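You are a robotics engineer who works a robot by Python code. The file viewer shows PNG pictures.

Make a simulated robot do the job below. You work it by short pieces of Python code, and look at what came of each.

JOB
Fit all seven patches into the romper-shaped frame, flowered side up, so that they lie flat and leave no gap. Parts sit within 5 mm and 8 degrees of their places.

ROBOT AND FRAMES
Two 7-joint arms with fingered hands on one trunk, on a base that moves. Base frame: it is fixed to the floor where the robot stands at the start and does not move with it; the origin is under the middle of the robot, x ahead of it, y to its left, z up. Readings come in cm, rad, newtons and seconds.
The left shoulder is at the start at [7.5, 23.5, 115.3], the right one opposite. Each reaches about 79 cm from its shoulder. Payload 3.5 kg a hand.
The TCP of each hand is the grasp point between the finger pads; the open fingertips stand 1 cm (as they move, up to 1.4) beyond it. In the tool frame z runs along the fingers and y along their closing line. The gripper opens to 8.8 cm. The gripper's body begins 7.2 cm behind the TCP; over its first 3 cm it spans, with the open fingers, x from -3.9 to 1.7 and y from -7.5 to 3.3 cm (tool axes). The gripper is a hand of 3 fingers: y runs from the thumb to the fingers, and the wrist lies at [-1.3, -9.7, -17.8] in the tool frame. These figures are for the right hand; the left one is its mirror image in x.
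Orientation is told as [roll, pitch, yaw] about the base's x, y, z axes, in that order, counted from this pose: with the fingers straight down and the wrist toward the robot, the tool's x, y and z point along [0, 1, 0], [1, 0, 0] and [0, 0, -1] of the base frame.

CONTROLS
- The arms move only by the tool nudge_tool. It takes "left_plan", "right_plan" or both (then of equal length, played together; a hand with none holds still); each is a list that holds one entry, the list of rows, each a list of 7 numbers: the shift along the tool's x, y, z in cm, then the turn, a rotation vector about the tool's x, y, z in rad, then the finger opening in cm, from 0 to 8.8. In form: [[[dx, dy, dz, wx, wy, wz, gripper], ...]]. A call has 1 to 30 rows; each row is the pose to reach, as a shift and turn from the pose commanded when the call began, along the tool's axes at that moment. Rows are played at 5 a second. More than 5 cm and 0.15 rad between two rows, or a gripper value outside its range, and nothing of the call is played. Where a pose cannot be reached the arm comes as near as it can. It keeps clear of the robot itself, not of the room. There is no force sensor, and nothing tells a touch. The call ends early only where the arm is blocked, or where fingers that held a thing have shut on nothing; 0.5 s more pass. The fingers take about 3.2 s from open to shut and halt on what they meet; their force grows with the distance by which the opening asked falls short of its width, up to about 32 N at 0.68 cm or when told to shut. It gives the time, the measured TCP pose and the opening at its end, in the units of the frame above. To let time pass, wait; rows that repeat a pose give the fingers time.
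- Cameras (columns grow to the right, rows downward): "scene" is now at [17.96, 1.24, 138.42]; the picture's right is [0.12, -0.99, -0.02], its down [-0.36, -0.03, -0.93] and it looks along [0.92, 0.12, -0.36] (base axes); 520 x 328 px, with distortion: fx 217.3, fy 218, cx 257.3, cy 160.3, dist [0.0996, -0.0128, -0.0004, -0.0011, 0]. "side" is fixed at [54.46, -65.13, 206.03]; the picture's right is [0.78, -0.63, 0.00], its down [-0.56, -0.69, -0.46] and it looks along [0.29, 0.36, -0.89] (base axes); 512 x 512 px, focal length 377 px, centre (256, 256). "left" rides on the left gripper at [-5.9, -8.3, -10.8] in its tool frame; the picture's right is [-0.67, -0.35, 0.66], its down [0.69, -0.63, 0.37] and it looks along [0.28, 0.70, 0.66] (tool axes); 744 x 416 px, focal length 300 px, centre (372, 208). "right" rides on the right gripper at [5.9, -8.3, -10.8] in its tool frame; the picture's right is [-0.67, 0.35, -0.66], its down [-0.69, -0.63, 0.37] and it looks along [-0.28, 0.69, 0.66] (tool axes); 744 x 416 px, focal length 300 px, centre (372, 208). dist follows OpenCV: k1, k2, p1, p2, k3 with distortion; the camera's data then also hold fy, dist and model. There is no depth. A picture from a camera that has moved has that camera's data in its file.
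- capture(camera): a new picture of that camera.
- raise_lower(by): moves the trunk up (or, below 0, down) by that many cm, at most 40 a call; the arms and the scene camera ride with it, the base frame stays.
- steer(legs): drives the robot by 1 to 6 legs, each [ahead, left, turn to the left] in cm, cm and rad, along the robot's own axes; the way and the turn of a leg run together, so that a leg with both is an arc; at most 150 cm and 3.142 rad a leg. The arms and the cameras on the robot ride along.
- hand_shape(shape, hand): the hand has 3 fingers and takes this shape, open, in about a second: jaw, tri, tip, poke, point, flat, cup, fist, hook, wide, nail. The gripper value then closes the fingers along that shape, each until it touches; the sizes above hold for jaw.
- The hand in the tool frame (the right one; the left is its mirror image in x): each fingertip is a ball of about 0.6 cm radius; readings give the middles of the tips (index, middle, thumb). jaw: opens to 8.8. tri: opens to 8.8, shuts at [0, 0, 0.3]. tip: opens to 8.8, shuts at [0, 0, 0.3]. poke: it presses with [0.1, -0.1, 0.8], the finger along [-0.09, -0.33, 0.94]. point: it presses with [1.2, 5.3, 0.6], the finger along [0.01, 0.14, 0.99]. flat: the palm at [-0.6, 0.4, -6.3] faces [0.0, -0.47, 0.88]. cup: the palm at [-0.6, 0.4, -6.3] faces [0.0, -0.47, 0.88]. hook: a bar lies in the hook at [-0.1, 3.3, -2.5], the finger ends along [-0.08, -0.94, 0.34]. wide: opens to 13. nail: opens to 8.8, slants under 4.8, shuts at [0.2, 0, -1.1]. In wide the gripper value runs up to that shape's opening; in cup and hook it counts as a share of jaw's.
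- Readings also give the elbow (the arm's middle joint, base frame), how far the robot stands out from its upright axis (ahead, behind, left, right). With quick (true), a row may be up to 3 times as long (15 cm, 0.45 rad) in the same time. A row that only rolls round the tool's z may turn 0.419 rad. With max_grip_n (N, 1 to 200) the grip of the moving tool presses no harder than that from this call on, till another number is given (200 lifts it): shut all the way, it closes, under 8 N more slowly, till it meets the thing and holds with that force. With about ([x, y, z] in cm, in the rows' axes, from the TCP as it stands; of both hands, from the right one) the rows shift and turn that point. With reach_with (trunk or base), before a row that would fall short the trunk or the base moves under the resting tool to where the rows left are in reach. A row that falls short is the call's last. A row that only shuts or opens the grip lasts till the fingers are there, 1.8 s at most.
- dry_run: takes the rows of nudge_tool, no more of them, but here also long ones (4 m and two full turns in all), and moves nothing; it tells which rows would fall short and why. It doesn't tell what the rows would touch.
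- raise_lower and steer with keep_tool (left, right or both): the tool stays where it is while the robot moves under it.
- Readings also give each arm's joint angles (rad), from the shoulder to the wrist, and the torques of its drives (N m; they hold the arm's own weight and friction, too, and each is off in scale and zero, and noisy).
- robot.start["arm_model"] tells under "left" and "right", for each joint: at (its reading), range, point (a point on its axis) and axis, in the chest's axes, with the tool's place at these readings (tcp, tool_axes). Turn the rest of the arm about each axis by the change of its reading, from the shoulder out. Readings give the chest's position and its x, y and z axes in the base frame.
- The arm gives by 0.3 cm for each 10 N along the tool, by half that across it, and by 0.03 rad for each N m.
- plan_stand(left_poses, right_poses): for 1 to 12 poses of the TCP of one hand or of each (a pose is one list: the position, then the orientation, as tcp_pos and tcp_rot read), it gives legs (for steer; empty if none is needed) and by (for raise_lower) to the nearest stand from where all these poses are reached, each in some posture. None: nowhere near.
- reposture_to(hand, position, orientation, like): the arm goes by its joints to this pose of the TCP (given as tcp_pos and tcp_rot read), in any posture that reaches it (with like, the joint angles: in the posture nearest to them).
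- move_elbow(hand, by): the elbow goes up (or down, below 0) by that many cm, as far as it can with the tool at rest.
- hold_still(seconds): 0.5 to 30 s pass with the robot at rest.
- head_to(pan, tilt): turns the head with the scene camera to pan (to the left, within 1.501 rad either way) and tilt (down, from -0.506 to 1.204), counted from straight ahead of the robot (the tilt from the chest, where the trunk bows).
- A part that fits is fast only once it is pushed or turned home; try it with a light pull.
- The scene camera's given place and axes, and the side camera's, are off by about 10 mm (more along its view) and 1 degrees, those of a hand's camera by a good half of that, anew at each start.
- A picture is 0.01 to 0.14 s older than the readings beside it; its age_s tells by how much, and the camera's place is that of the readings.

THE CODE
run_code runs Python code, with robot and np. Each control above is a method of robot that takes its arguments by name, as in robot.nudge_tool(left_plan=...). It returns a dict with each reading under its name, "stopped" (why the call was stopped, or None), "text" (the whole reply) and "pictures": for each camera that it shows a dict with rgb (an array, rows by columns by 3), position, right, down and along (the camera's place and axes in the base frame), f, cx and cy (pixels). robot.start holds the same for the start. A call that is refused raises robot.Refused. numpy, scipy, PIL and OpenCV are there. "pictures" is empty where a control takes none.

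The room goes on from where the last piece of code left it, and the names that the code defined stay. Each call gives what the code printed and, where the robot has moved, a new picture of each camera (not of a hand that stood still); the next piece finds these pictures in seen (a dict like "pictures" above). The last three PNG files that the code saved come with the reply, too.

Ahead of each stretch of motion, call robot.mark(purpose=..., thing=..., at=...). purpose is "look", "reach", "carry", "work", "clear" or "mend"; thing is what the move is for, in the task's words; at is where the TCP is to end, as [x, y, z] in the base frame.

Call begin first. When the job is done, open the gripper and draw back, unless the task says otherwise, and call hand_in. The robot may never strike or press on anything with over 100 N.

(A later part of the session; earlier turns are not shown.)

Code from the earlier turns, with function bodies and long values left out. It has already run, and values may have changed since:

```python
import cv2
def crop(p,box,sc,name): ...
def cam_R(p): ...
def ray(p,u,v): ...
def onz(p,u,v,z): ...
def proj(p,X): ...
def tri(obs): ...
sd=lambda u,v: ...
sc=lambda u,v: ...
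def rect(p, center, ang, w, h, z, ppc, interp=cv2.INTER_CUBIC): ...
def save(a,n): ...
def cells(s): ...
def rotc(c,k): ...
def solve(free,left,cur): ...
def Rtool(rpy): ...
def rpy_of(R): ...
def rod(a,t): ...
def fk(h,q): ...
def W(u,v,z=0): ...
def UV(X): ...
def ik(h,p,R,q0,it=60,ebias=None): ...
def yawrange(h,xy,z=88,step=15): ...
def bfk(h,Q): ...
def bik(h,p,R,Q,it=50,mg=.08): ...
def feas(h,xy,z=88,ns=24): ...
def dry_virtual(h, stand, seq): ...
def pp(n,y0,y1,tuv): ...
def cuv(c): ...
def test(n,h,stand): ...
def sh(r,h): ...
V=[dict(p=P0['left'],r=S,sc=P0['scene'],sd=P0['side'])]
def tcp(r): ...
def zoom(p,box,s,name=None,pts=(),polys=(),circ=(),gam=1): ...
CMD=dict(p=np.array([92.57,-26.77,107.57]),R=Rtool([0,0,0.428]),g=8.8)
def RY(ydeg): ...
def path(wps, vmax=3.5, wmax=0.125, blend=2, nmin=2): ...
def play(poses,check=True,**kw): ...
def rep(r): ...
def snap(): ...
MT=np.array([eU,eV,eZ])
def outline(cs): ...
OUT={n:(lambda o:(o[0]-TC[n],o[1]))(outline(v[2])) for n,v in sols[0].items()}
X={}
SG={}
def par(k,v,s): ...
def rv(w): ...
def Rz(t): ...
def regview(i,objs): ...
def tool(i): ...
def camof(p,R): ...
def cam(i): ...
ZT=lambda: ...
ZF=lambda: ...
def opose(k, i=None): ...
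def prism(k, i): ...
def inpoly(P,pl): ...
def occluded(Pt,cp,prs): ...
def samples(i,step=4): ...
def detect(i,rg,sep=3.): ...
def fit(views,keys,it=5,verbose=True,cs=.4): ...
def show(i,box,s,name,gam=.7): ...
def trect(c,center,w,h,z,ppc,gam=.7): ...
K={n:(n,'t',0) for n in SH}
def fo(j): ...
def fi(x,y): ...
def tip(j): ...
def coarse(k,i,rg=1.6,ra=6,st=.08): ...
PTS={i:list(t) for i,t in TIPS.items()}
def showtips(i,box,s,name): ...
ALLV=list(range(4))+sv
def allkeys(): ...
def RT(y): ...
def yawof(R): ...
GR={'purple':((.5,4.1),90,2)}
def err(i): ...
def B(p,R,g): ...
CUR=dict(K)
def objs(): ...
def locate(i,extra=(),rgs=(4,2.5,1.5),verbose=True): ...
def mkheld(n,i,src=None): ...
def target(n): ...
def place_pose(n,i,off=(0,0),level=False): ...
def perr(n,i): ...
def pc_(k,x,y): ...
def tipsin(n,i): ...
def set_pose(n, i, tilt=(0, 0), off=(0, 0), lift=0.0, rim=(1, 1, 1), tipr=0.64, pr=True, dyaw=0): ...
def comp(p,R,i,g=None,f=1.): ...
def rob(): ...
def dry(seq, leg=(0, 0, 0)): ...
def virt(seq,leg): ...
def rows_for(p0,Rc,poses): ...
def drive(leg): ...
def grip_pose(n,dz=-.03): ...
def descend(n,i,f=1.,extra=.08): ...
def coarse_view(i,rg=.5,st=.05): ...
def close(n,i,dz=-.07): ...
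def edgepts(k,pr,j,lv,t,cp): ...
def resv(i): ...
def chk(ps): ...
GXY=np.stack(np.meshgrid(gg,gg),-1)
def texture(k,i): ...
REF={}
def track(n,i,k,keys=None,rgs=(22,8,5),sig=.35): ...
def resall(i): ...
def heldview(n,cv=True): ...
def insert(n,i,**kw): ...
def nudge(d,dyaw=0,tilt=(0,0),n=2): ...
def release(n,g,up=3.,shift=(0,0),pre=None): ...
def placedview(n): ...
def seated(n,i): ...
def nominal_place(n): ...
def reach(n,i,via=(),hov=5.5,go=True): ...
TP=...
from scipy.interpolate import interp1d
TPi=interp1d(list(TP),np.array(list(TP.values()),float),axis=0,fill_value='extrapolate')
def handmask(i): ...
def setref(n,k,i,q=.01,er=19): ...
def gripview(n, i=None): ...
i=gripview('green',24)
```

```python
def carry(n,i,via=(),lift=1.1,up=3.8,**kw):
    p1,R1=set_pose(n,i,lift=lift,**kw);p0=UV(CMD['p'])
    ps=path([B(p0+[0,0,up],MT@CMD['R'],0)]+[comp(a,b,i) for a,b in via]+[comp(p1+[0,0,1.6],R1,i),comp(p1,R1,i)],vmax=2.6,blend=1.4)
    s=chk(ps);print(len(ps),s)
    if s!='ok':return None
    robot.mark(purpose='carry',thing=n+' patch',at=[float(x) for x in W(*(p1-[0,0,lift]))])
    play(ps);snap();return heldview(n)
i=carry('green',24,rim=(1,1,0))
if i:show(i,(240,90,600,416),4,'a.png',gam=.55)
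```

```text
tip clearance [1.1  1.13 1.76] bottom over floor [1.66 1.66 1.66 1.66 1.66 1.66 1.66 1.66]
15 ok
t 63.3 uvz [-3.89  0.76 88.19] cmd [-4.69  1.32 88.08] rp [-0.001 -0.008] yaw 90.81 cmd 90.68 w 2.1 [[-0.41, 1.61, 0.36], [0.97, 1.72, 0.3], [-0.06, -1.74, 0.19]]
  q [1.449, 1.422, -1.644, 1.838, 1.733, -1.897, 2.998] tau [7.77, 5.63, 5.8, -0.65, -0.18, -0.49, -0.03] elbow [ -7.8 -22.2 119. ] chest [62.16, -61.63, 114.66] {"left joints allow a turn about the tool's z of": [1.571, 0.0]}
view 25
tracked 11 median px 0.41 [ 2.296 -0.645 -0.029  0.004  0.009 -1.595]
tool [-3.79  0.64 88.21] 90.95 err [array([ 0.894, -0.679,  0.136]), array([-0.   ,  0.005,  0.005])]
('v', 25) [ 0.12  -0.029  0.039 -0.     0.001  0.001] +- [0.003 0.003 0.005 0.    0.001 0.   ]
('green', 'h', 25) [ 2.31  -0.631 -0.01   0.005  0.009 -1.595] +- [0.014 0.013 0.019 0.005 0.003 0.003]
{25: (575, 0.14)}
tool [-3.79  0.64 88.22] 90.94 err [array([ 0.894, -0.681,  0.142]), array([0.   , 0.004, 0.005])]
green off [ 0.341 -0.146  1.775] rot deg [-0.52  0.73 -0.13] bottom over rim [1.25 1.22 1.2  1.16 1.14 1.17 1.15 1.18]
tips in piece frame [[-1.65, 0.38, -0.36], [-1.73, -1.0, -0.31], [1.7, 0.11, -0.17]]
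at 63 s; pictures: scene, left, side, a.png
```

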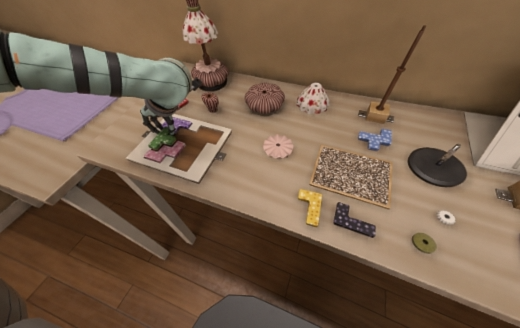

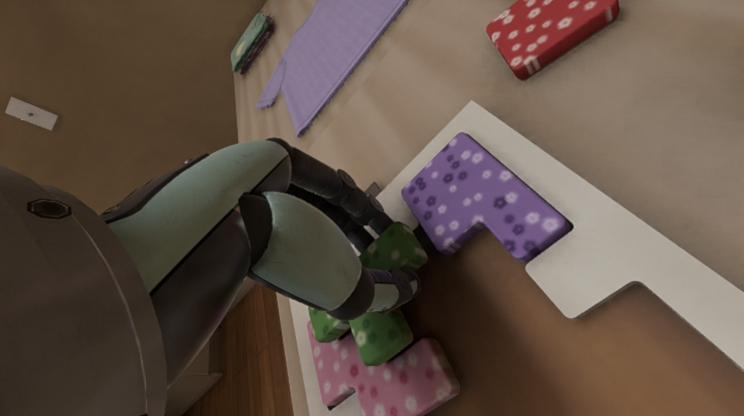

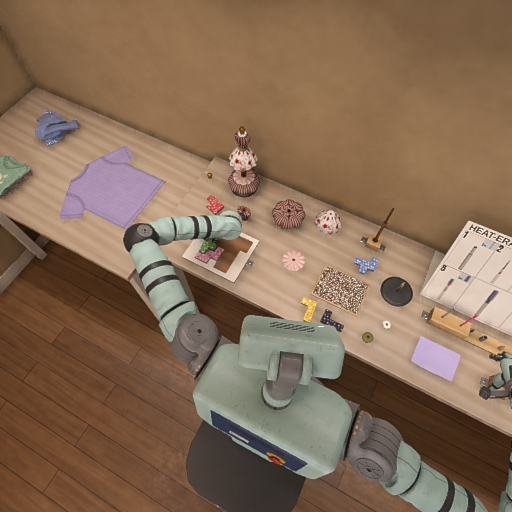

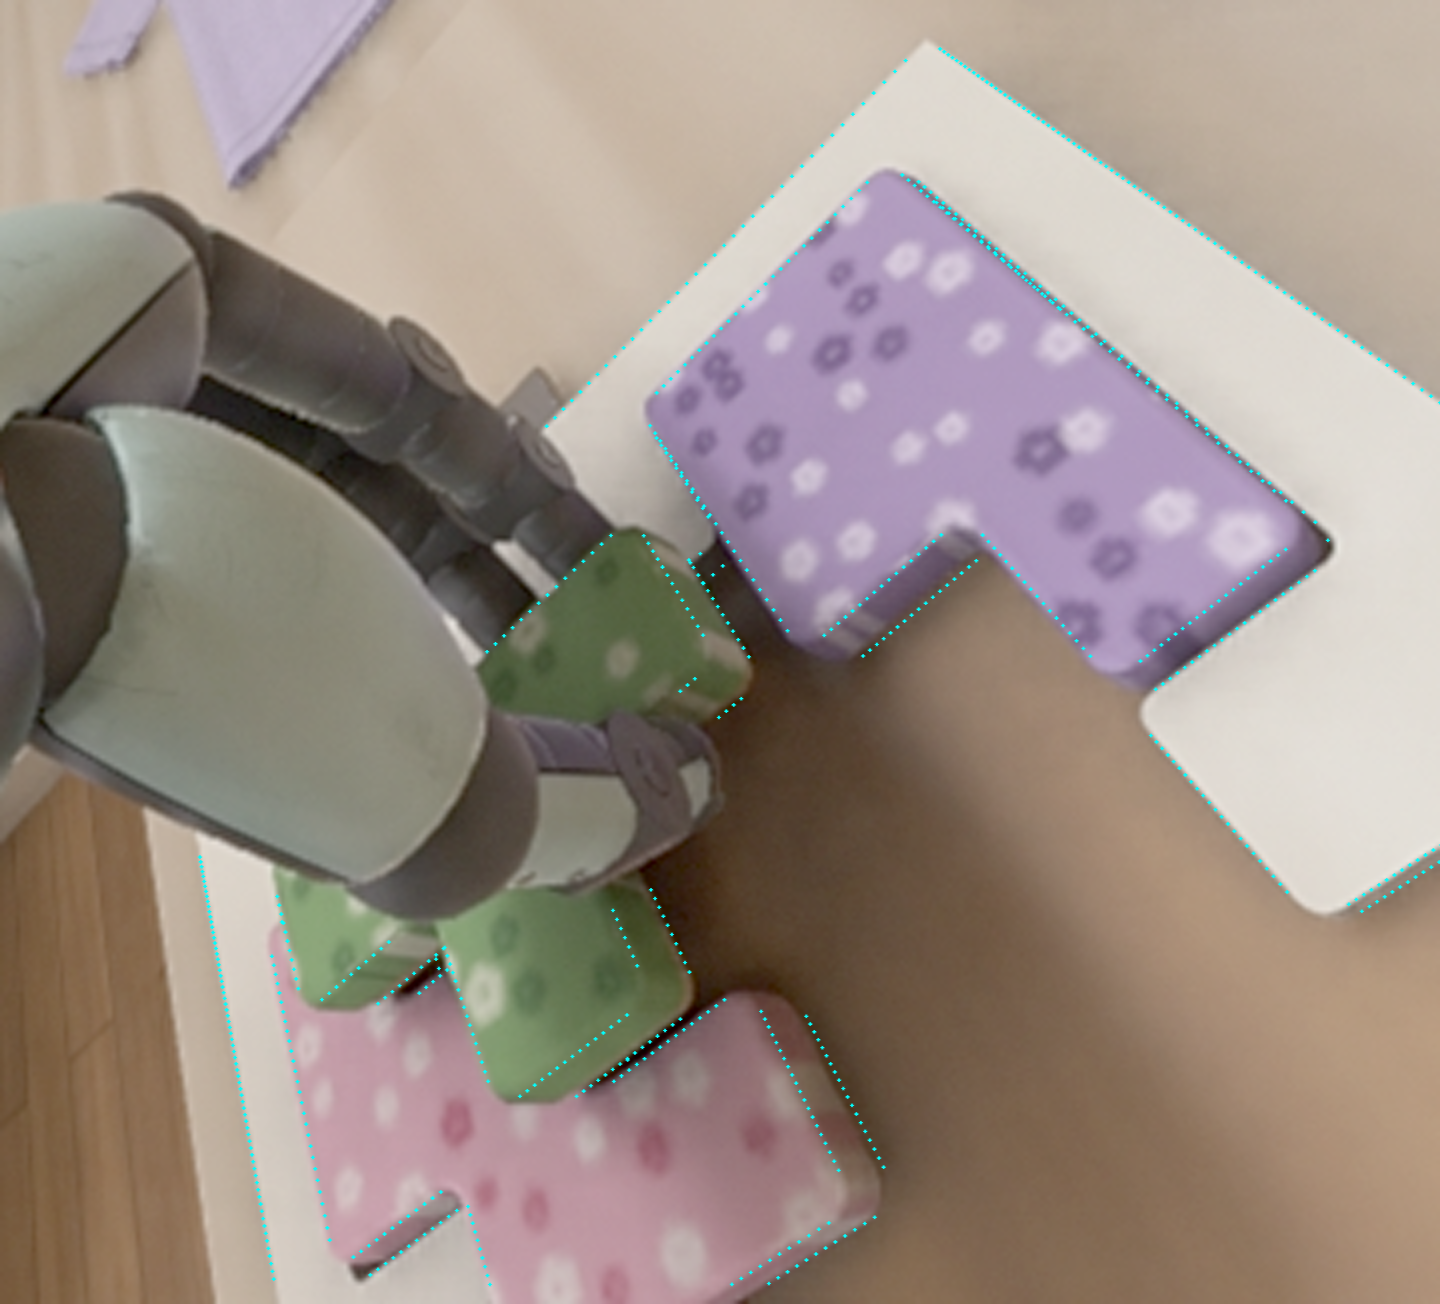

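```python
def gfit(it=3):
    fit(ALLV,allkeys(),it=it,verbose=False)
    for n,k in CUR.items():
        if k[1]=='f':print(n,(X[k][:2]-target(n)[0][:2]).round(3),np.degrees(X[k][2]-X['F'][2]).round(2))
def segd(P,pl):
    a=pl;d=np.roll(pl,-1,0)-a;t=(((P[:,None]-a)*d).sum(-1)/(d*d).sum(-1)).clip(0,1);return np.linalg.norm(P[:,None]-a-t[...,None]*d,axis=-1).min(1)
def clearance(n,pl):
    d=np.roll(pl,-1,0)-pl;P=np.vstack([a+e*t for a,e in zip(pl,d) for t in np.linspace(.25/np.linalg.norm(e),1-.25/np.linalg.norm(e),12)])
    fr=prism('in',0)[0][:,:2];o={'frame':(segd(P,fr)*np.where(inpoly(P,fr),1,-1)).min()}
    for m,k in CUR.items():
        if k[1]=='f' and m!=n:q=prism(k,0)[0][:,:2];o[m]=(segd(P,q)*np.where(inpoly(P,q),-1,1)).min()
    return o
def bestoff(n):
    pt,Rt=target(n);pl0=OUT[n][0]*X['pitch']-OUT[n][1]*X['gap'];best=(-9,)
    for a in (-.6,-.3,0,.3,.6):
        for du in np.arange(-.12,.121,.02):
            for dv in np.arange(-.12,.121,.02):
                c=clearance(n,pt[:2]+[du,dv]+pl0@(Rz(np.radians(a))@Rt)[:2,:2].T);s=min(min(c.values()),.14)-.15*np.hypot(du,dv)-.01*abs(a)
                if s>best[0]:best=(s,(round(du,2),round(dv,2)),a,{k:round(v,2) for k,v in c.items() if v<1})
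    print('best',best[1:]);return best[1],best[2]
def nowclear(n,i): print('clearance',{k:round(v,2) for k,v in clearance(n,prism(CUR[n],i)[1][:,:2]).items() if v<1})
gfit();off,dy=bestoff('green')
p1,R1=set_pose('green',25,rim=(1,1,0),lift=.6,tilt=(0,1),off=off,dyaw=dy)
play(path([comp(p1,R1,25)],vmax=1.));snap();i=heldview('green');nowclear('green',i);show(i,(240,90,600,416),4,'a.png',gam=.55)
```

```text
purple [-0.018  0.03 ] 0.33
pink [-0.019  0.082] -0.39
best ((np.float64(0.02), np.float64(0.06)), -0.3, {'frame': np.float64(0.13), 'purple': np.float64(0.13), 'pink': np.float64(0.13)})
tip clearance [0.6  0.62 1.22] bottom over floor [1.1  1.06 1.06 1.01 1.01 1.06 1.06 1.1 ]
t 64.3 uvz [-4.27  0.83 87.71] cmd [-4.98  1.53 87.41] rp [-0.007 -0.01 ] yaw 90.93 cmd 90.52 w 2.1 [[-0.41, 1.61, 0.36], [0.97, 1.72, 0.3], [-0.06, -1.74, 0.19]]
  q [1.429, 1.419, -1.644, 1.824, 1.703, -1.871, 2.986] tau [7.38, 5.34, 5.6, -0.8, -0.19, -0.45, -0.05] elbow [ -7.9 -22.4 118.4] chest [62.16, -61.62, 114.66] {"left joints allow a turn about the tool's z of": [1.571, 0.0]}
view 26
tracked 11 median px 0.35 [ 2.295 -0.655 -0.035  0.001  0.011 -1.592]
tool [-4.29  0.77 87.58] 90.94 err [array([ 0.696, -0.758,  0.162]), array([-0.002,  0.002,  0.007])]
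('v', 26) [-0.006 -0.005 -0.077  0.     0.001  0.   ] +- [0.003 0.003 0.004 0.    0.001 0.   ]
('green', 'h', 26) [ 2.315 -0.635 -0.009  0.001  0.01  -1.591] +- [0.012 0.011 0.018 0.005 0.003 0.003]
{26: (561, 0.11)}
tool [-4.29  0.77 87.58] 90.94 err [array([ 0.697, -0.759,  0.165]), array([-0.002,  0.001,  0.007])]
green off [-0.144 -0.019  1.09 ] rot deg [-0.19  0.64  0.05] bottom over rim [0.54 0.52 0.51 0.48 0.47 0.5  0.49 0.52]
tips in piece frame [[-1.65, 0.39, -0.34], [-1.73, -0.99, -0.3], [1.71, 0.11, -0.17]]
clearance {'frame': np.float64(-0.03), 'purple': np.float64(0.23), 'pink': np.float64(0.04)}
at 64 s; pictures: scene, left, side, a.png
```

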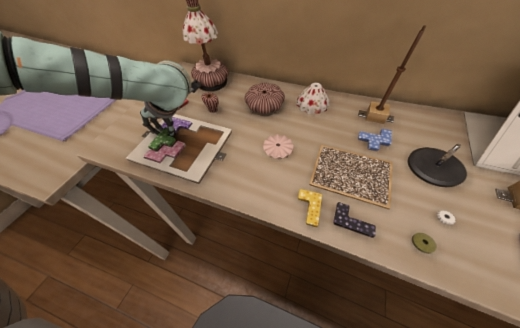

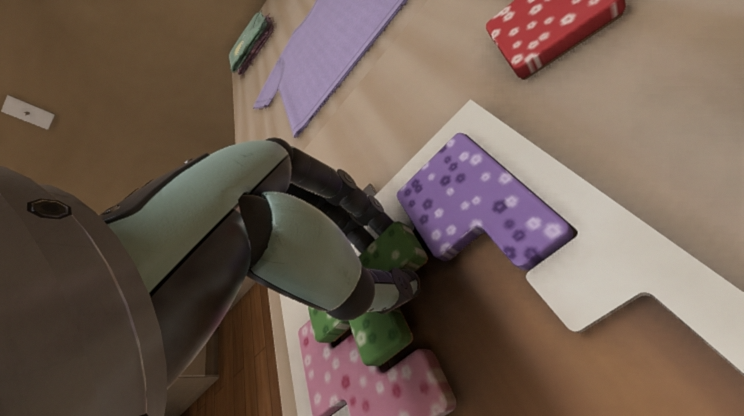

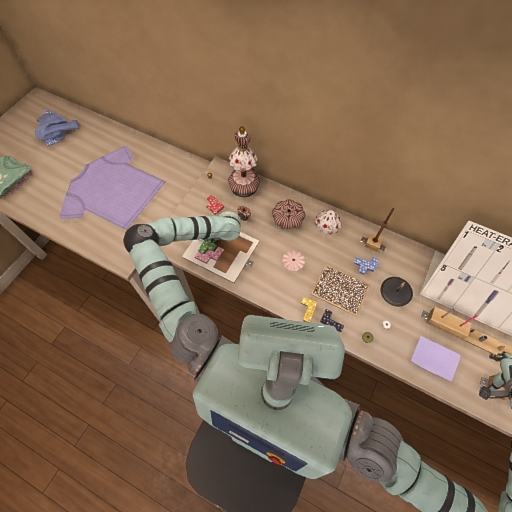

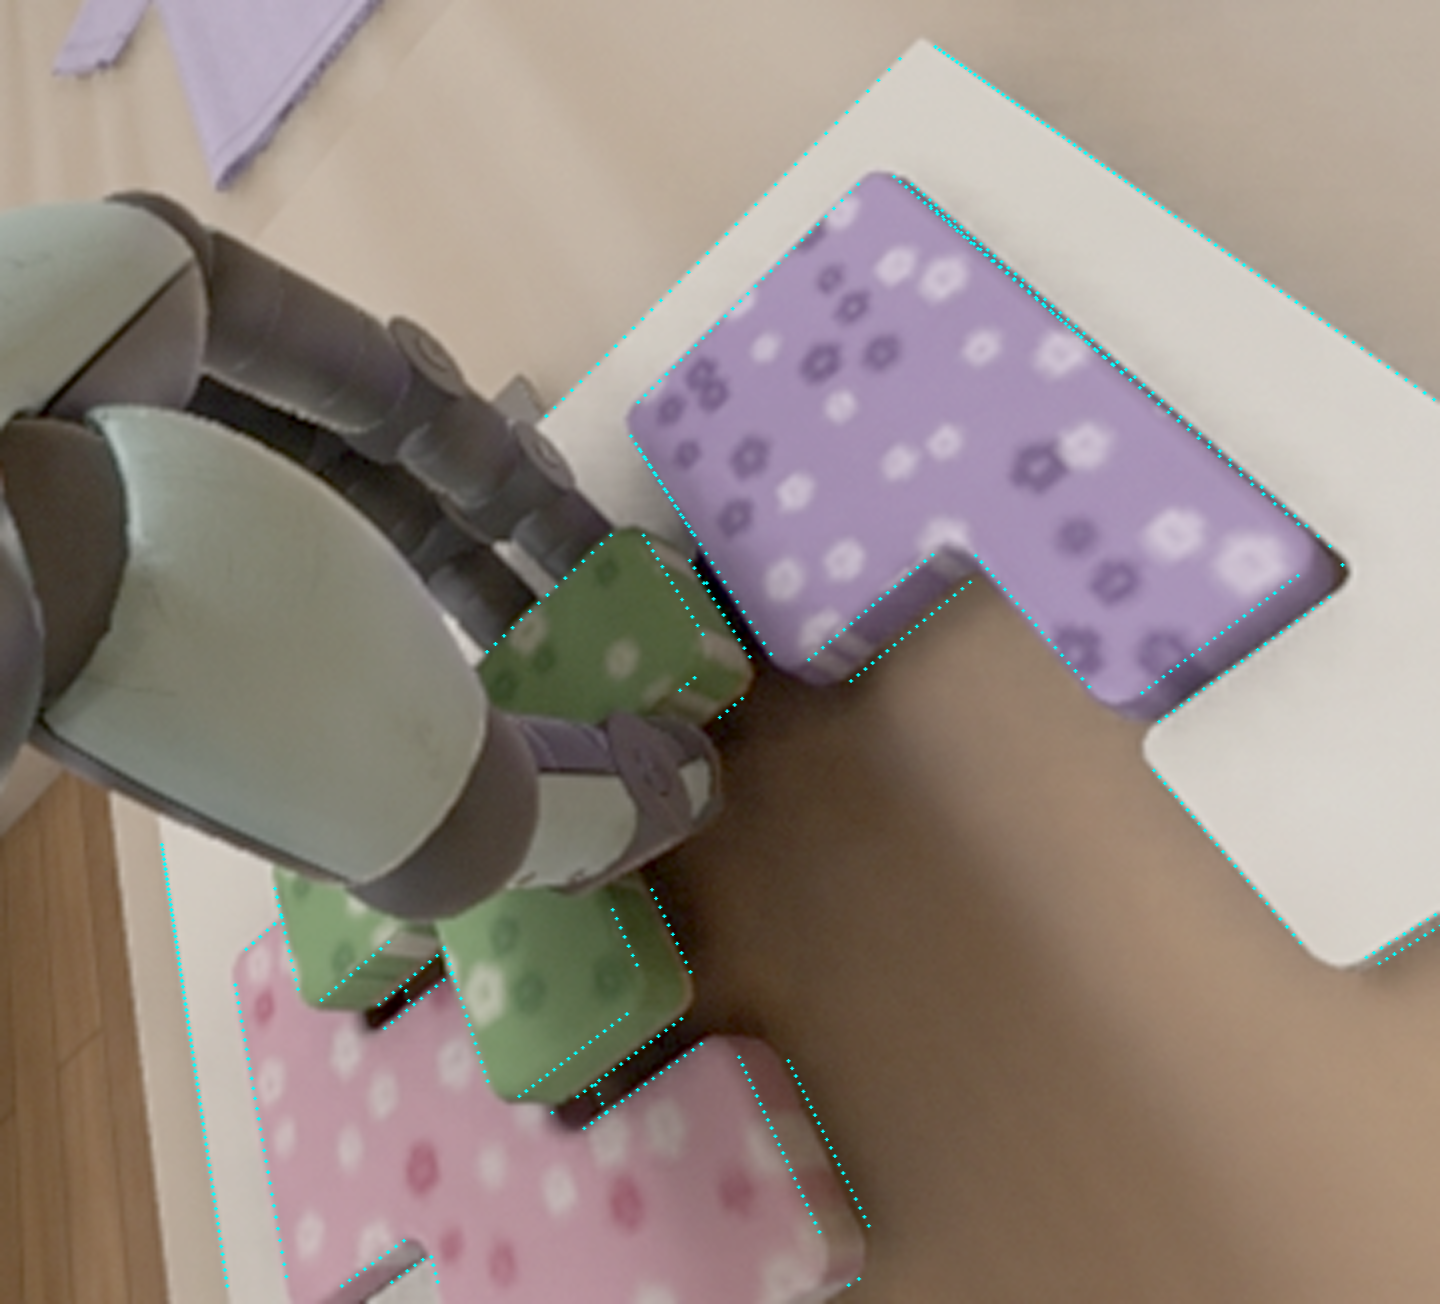

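```python
i=insert('green',26,rim=(1,1,0),tilt=(0,1.2),off=off,dyaw=-.1);nowclear('green',i);show(i,(240,90,600,416),4,'a.png',gam=.55)
```

```text
tip clearance [0.   0.02 0.59] bottom over floor [0.49 0.44 0.44 0.39 0.39 0.44 0.44 0.49]
t 65.1 uvz [-4.07  0.87 86.97] cmd [-4.8   1.61 86.79] rp [-0.012 -0.025] yaw 90.41 cmd 90.37 w 2.08 [[-0.56, 1.57, 0.26], [0.97, 1.72, 0.3], [-0.06, -1.74, 0.19]]
  q [1.421, 1.401, -1.649, 1.822, 1.679, -1.871, 3.002] tau [6.38, 4.76, 4.94, -0.55, 0.1, -0.01, -0.08] elbow [ -7.7 -22.1 117.9] chest [62.14, -61.68, 114.66] {"left joints allow a turn about the tool's z of": [1.571, 0.0]}
view 27
tracked 13 median px 0.39 [ 2.325 -0.629  0.01   0.01   0.009 -1.598]
tool [-4.05  0.91 87.05] 90.41 err [array([ 0.748, -0.699,  0.262]), array([0.   , 0.006, 0.001])]
('v', 27) [ 0.051  0.055  0.02   0.001 -0.001  0.001] +- [0.003 0.002 0.004 0.    0.001 0.   ]
('green', 'h', 27) [ 2.32  -0.634  0.005  0.01   0.007 -1.598] +- [0.013 0.012 0.018 0.004 0.003 0.002]
{27: (599, 0.12)}
tool [-4.05  0.91 87.05] 90.41 err [array([ 0.749, -0.699,  0.262]), array([0.   , 0.006, 0.001])]
green off [0.073 0.111 0.528] rot deg [ 0.27  1.94 -0.87] bottom over rim [-0.   -0.09 -0.07 -0.16 -0.15 -0.06 -0.05  0.03]
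tips in piece frame [[-1.63, 0.53, -0.26], [-1.74, -1.0, -0.31], [1.69, 0.12, -0.16]]
clearance {'frame': np.float64(0.11), 'purple': np.float64(0.06), 'pink': np.float64(0.13)}
at 65 s; pictures: scene, left, side, a.png
```

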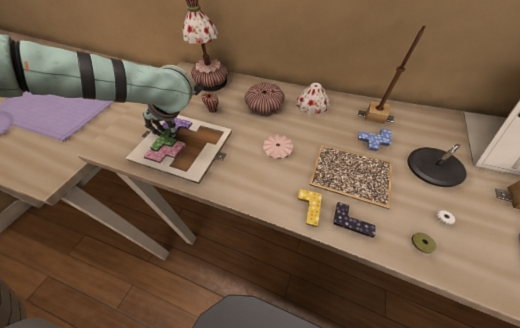

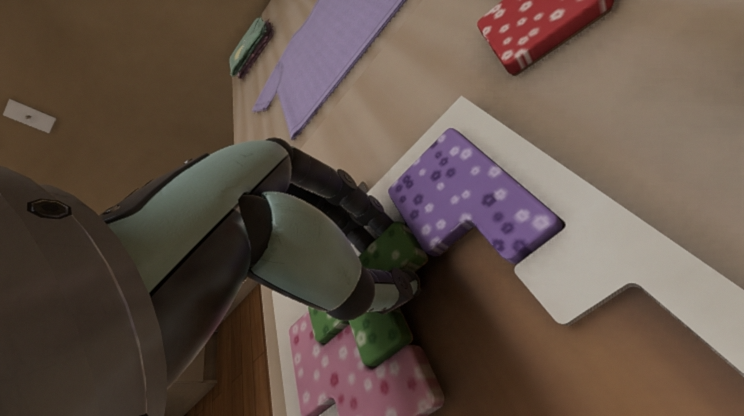

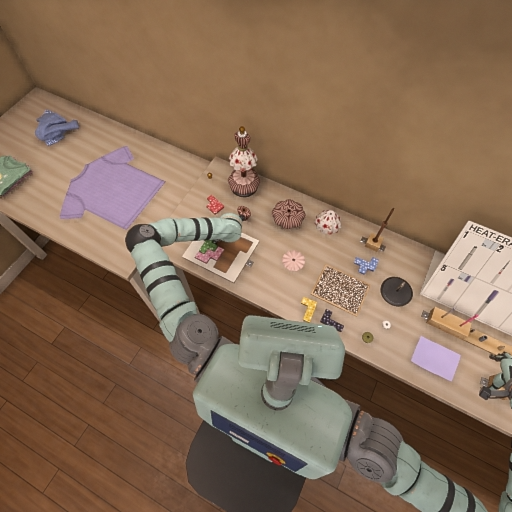

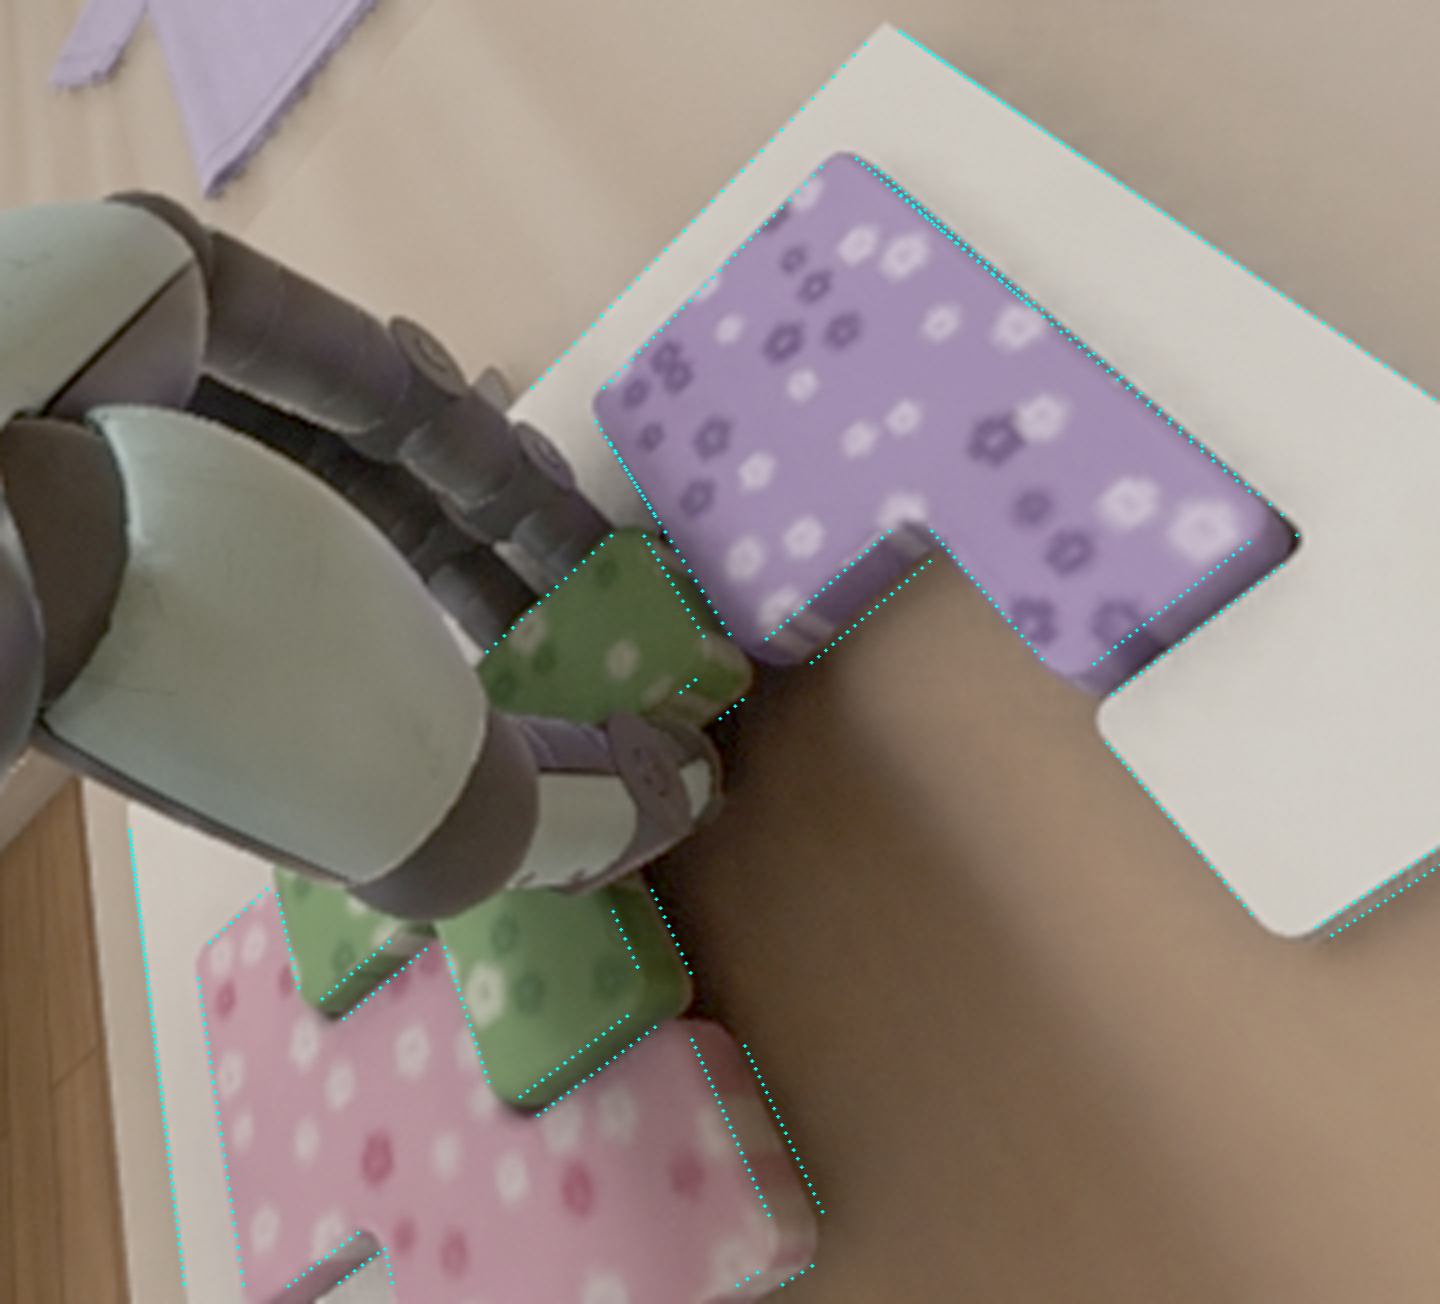

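```python
release('green',3.4);i=placedview('green');show(i,(240,90,600,416),4,'a.png',gam=.55)
```

```text
t 67.3 uvz [-4.2   1.01 89.93] cmd [-4.8   1.61 89.79] rp [ 0.002 -0.004] yaw 90.47 cmd 90.37 w 3.43 [[-0.47, 2.31, 0.32], [0.87, 2.27, 0.42], [-0.04, -2.4, 0.23]]
  q [1.473, 1.447, -1.628, 1.84, 1.763, -1.92, 2.965] tau [7.63, 4.93, 5.91, -0.96, -0.12, -0.46, -0.07] elbow [ -8.2 -23.  119.4] chest [62.15, -61.63, 114.66] {"left joints allow a turn about the tool's z of": [1.571, 0.0]}
view 28
tool [-4.19  0.9  89.92] 90.45 err [array([ 0.609, -0.703,  0.128]), array([-0.002,  0.004,  0.001])]
tracked 9 median px 0.28 [-3.34  -1.413 86.459 -0.004  0.015 -0.032]
('v', 28) [ 0.023 -0.016  0.009  0.001 -0.    -0.001] +- [0.005 0.004 0.005 0.    0.001 0.   ]
('green', 'x', 28) [-3.339 -1.417 86.458 -0.006  0.013 -0.03 ] +- [0.02  0.021 0.041 0.008 0.012 0.005]
{28: (463, 0.06)}
tool [-4.18  0.9  89.92] 90.45 err [array([ 0.612, -0.702,  0.129]), array([-0.002,  0.004,  0.001])]
green off [ 0.133  0.102 -0.018] rot deg [-0.35  0.73 -1.41] bottom over rim [-0.55 -0.58 -0.6  -0.63 -0.64 -0.61 -0.63 -0.6 ]
at 67 s; pictures: scene, left, side, a.png
```

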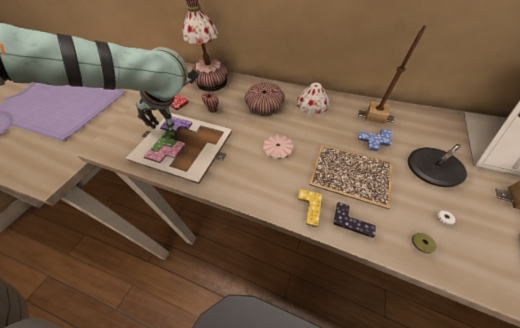

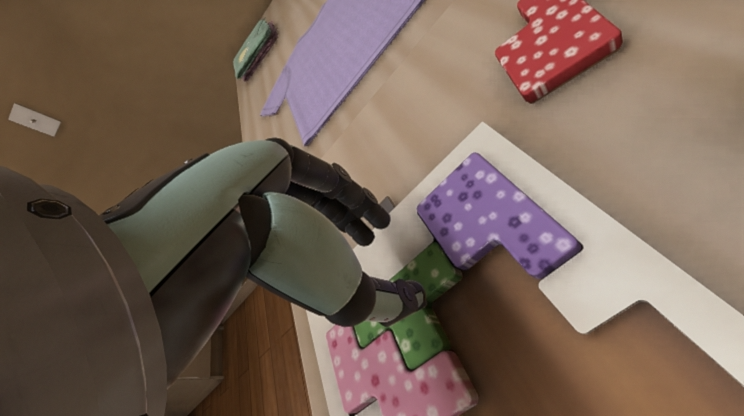

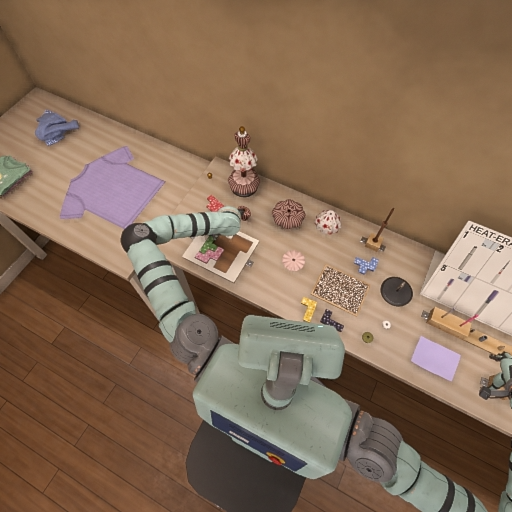

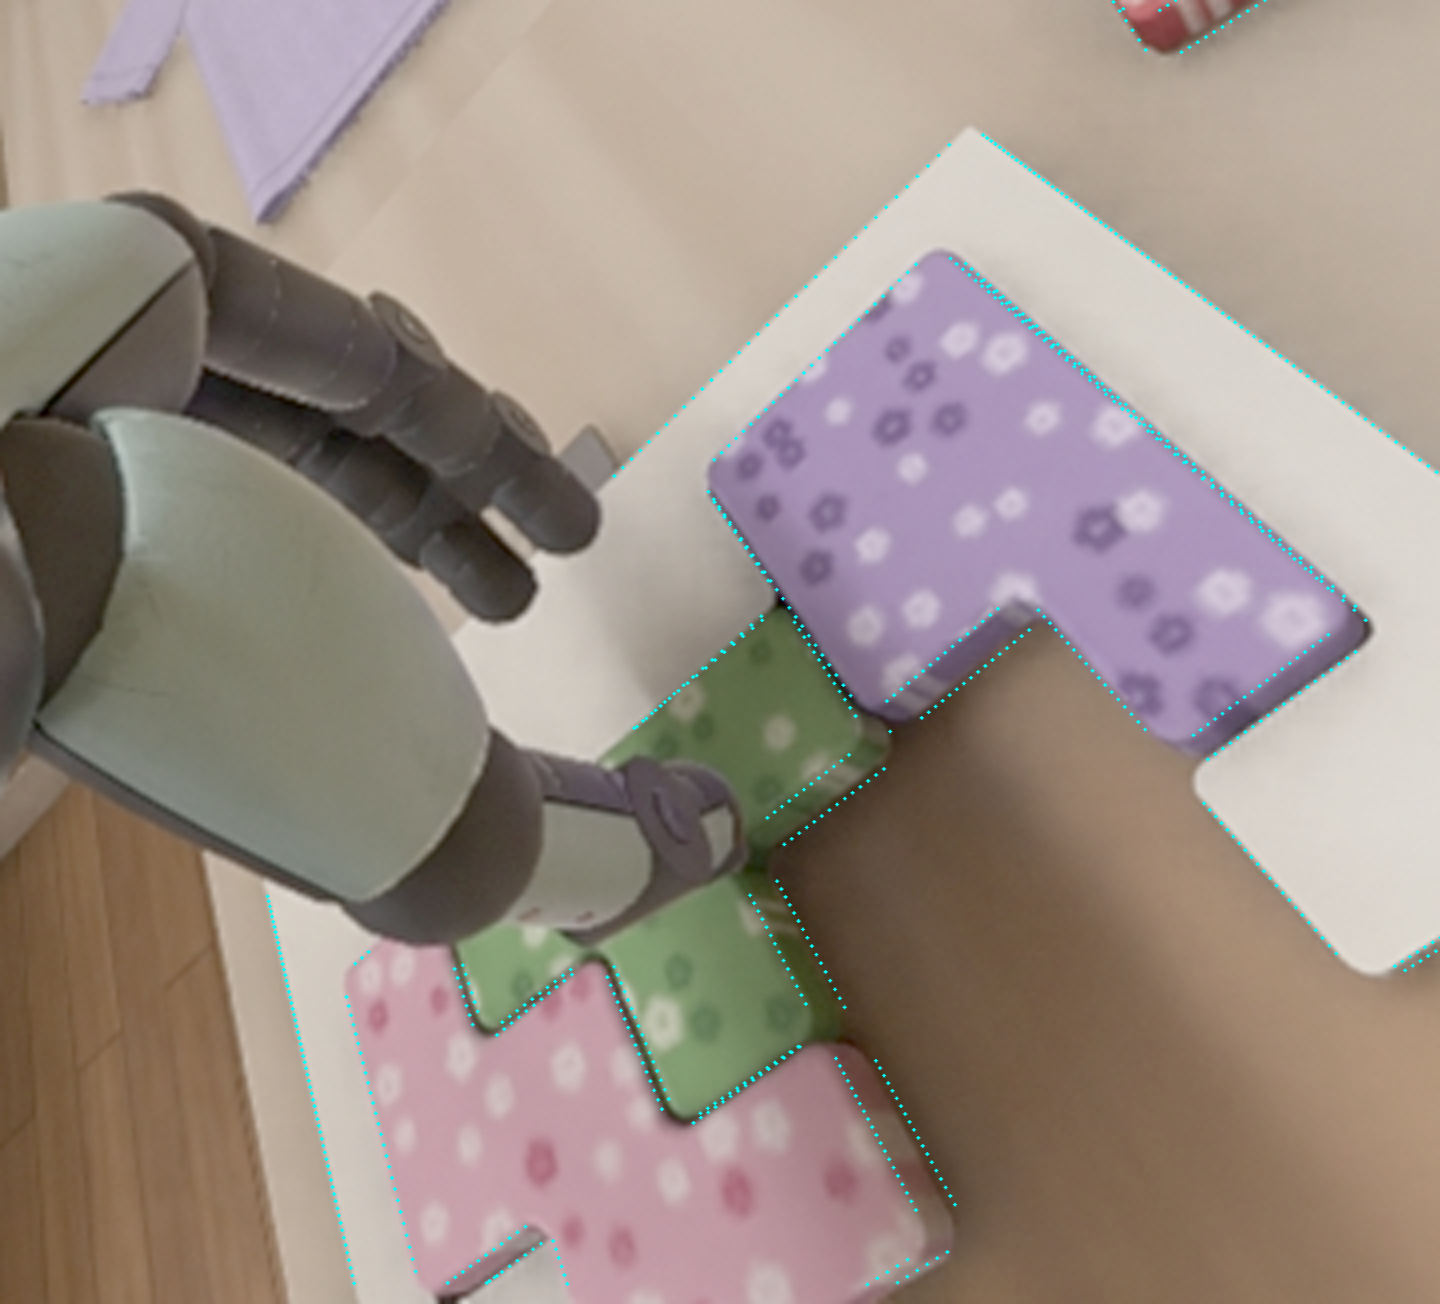

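```python
seated('green',28);GR['yellow']=((3.22,4),0,1)
i=reach('yellow',28,via=[(np.array([15,-1.5,92]),RT(np.radians(5)))])
if i:show(i,(280,60,744,416),3,'a.png')
```

```text
tracked 9 median px 0.3 [-3.321 -1.399 -0.03 ]
tool [-4.18  0.9  89.92] 90.45 err [array([ 0.612, -0.703,  0.13 ]), array([-0.002,  0.004,  0.001])]
green off [0.148 0.117 0.   ] rot deg [ 0.    0.   -1.33] bottom over rim [-0.58 -0.58 -0.58 -0.58 -0.58 -0.58 -0.58 -0.58]
26 17 whole: ok
t 73.1 uvz [39.54 -7.1  91.34] cmd [38.67 -6.61 91.38] rp [0.003 0.003] yaw -85.14 cmd -85.61 w 3.73 [[-0.47, 2.58, 0.28], [0.92, 2.5, 0.42], [0.04, -2.52, 0.32]]
  q [1.649, 0.944, -1.597, 2.126, 1.67, -0.698, 0.206] tau [8.3, 4.35, 6.11, 0.48, 0.0, 0.42, 0.01] elbow [  2.9 -11.8 118.8] chest [62.2, -61.68, 114.56] {"left joints allow a turn about the tool's z of": [1.92, -1.745]}
view 29
('v', 29) [-0.094 -0.05   0.126  0.001  0.    -0.001] +- [0.02  0.013 0.023 0.001 0.001 0.001]
('yellow', 't', 0) [38.54  -6.142 -1.493] +- [0.015 0.016 0.002]
{29: (221, 0.25)}
tool [39.39 -7.2  91.5 ] -85.22 err [array([ 0.723, -0.592,  0.122]), array([0.002, 0.006, 0.007])]
at 73 s; pictures: scene, left, side, a.png
```

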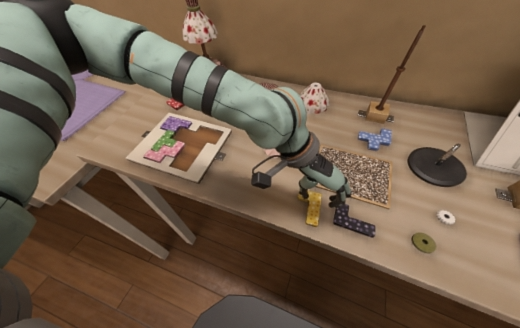

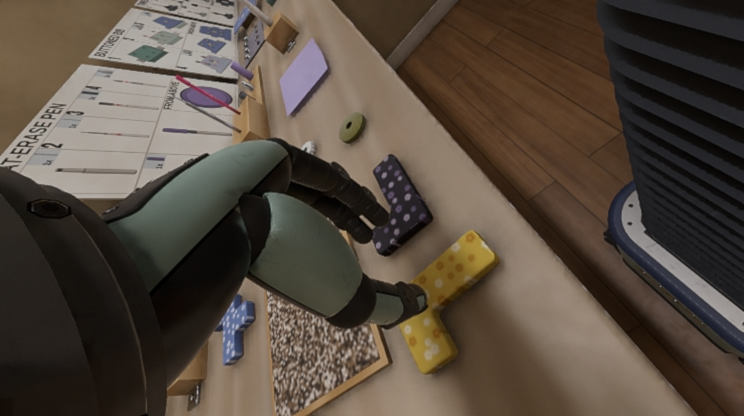

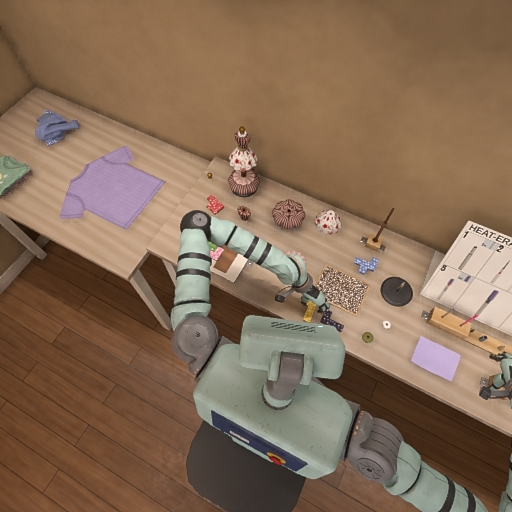

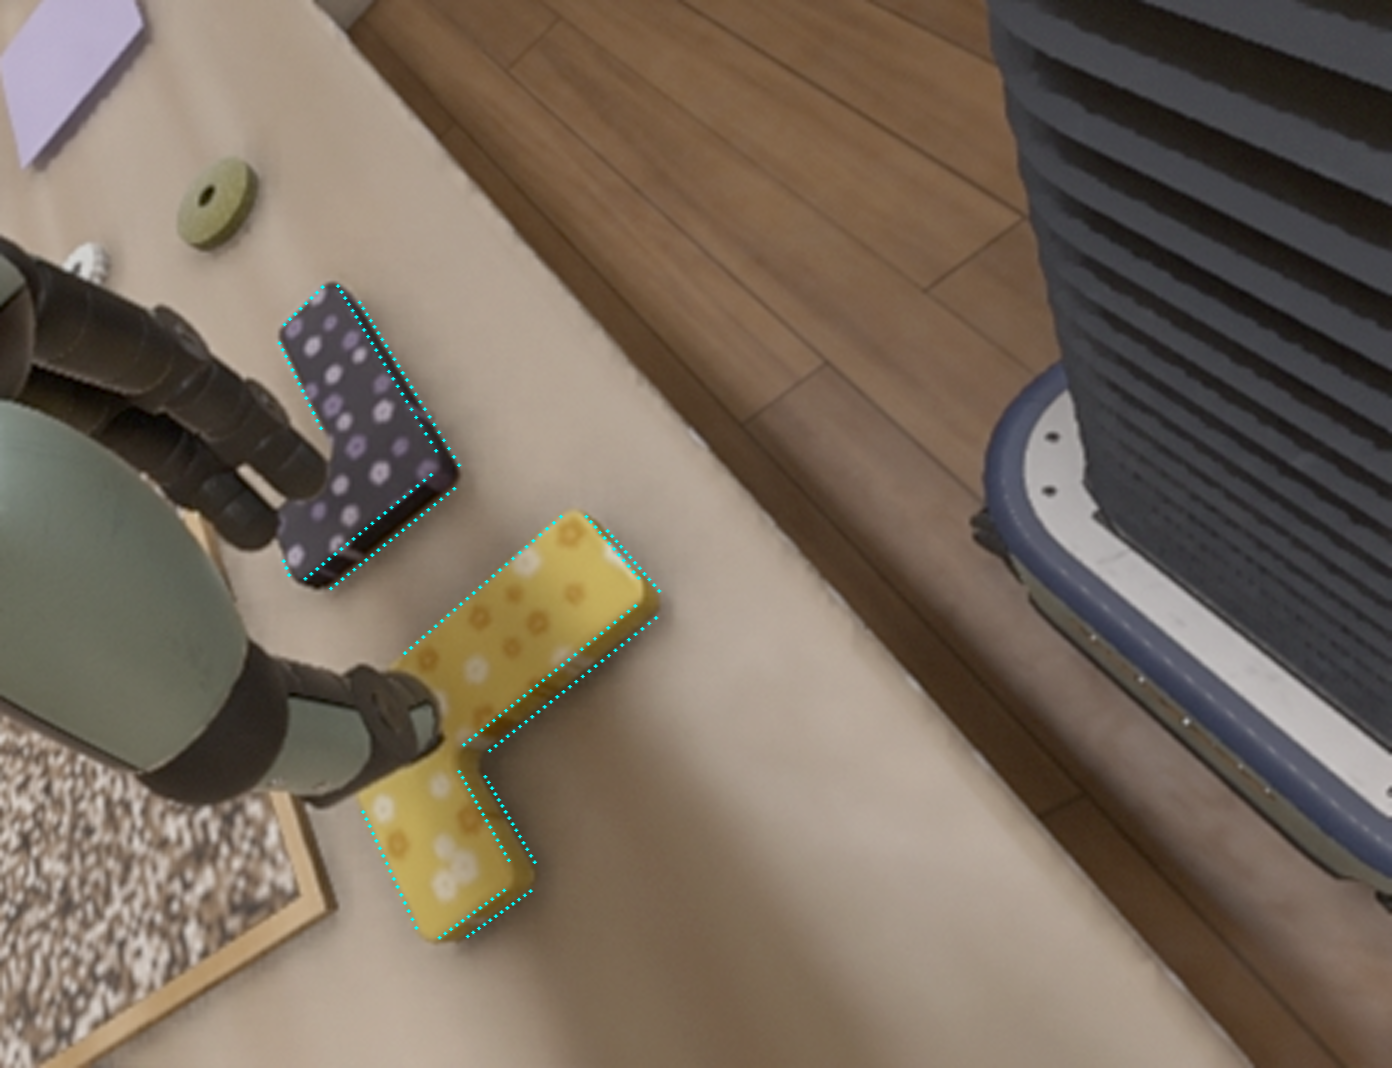

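```python
gfit()
i=descend('yellow',29,extra=.05);coarse_view(i,.4);locate(i,rgs=(2.5,2,1.5));print('want',grip_pose('yellow')[0].round(2));tipsin('yellow',i);show(i,(280,130,560,380),5,'a.png')
```

```text
purple [-0.018  0.027] 0.24
green [0.148 0.119] -1.35
pink [-0.02   0.076] -0.47
t 74.5 uvz [39.25 -7.19 85.87] cmd [38.53 -6.72 85.93] rp [-0.001 -0.002] yaw -85.77 cmd -85.88 w 3.73 [[-0.47, 2.58, 0.28], [0.93, 2.51, 0.28], [-0.01, -2.61, 0.27]]
  q [1.524, 0.887, -1.632, 2.061, 1.529, -0.642, 0.178] tau [8.33, 3.21, 4.94, 0.29, 0.05, 0.03, -0.06] elbow [  3.1 -11.5 114.8] chest [62.15, -61.65, 114.66] {"left joints allow a turn about the tool's z of": [0.0, 0.0]}
view 30
('v', 30) [-0.002  0.024  0.066 -0.     0.     0.   ] +- [0.011 0.008 0.016 0.001 0.001 0.001]
{30: (126, 0.22)}
tool [39.26 -7.23 86.03] -85.77 err [array([ 0.733, -0.503,  0.094]), array([0.002, 0.004, 0.002])]
want [39.29 -7.31 86.01]
tips in piece frame [[0.4, 2.53, -0.28], [-1.0, 2.46, -0.28], [-0.09, -2.66, -0.29]]
at 75 s; pictures: scene, left, side, a.png
```

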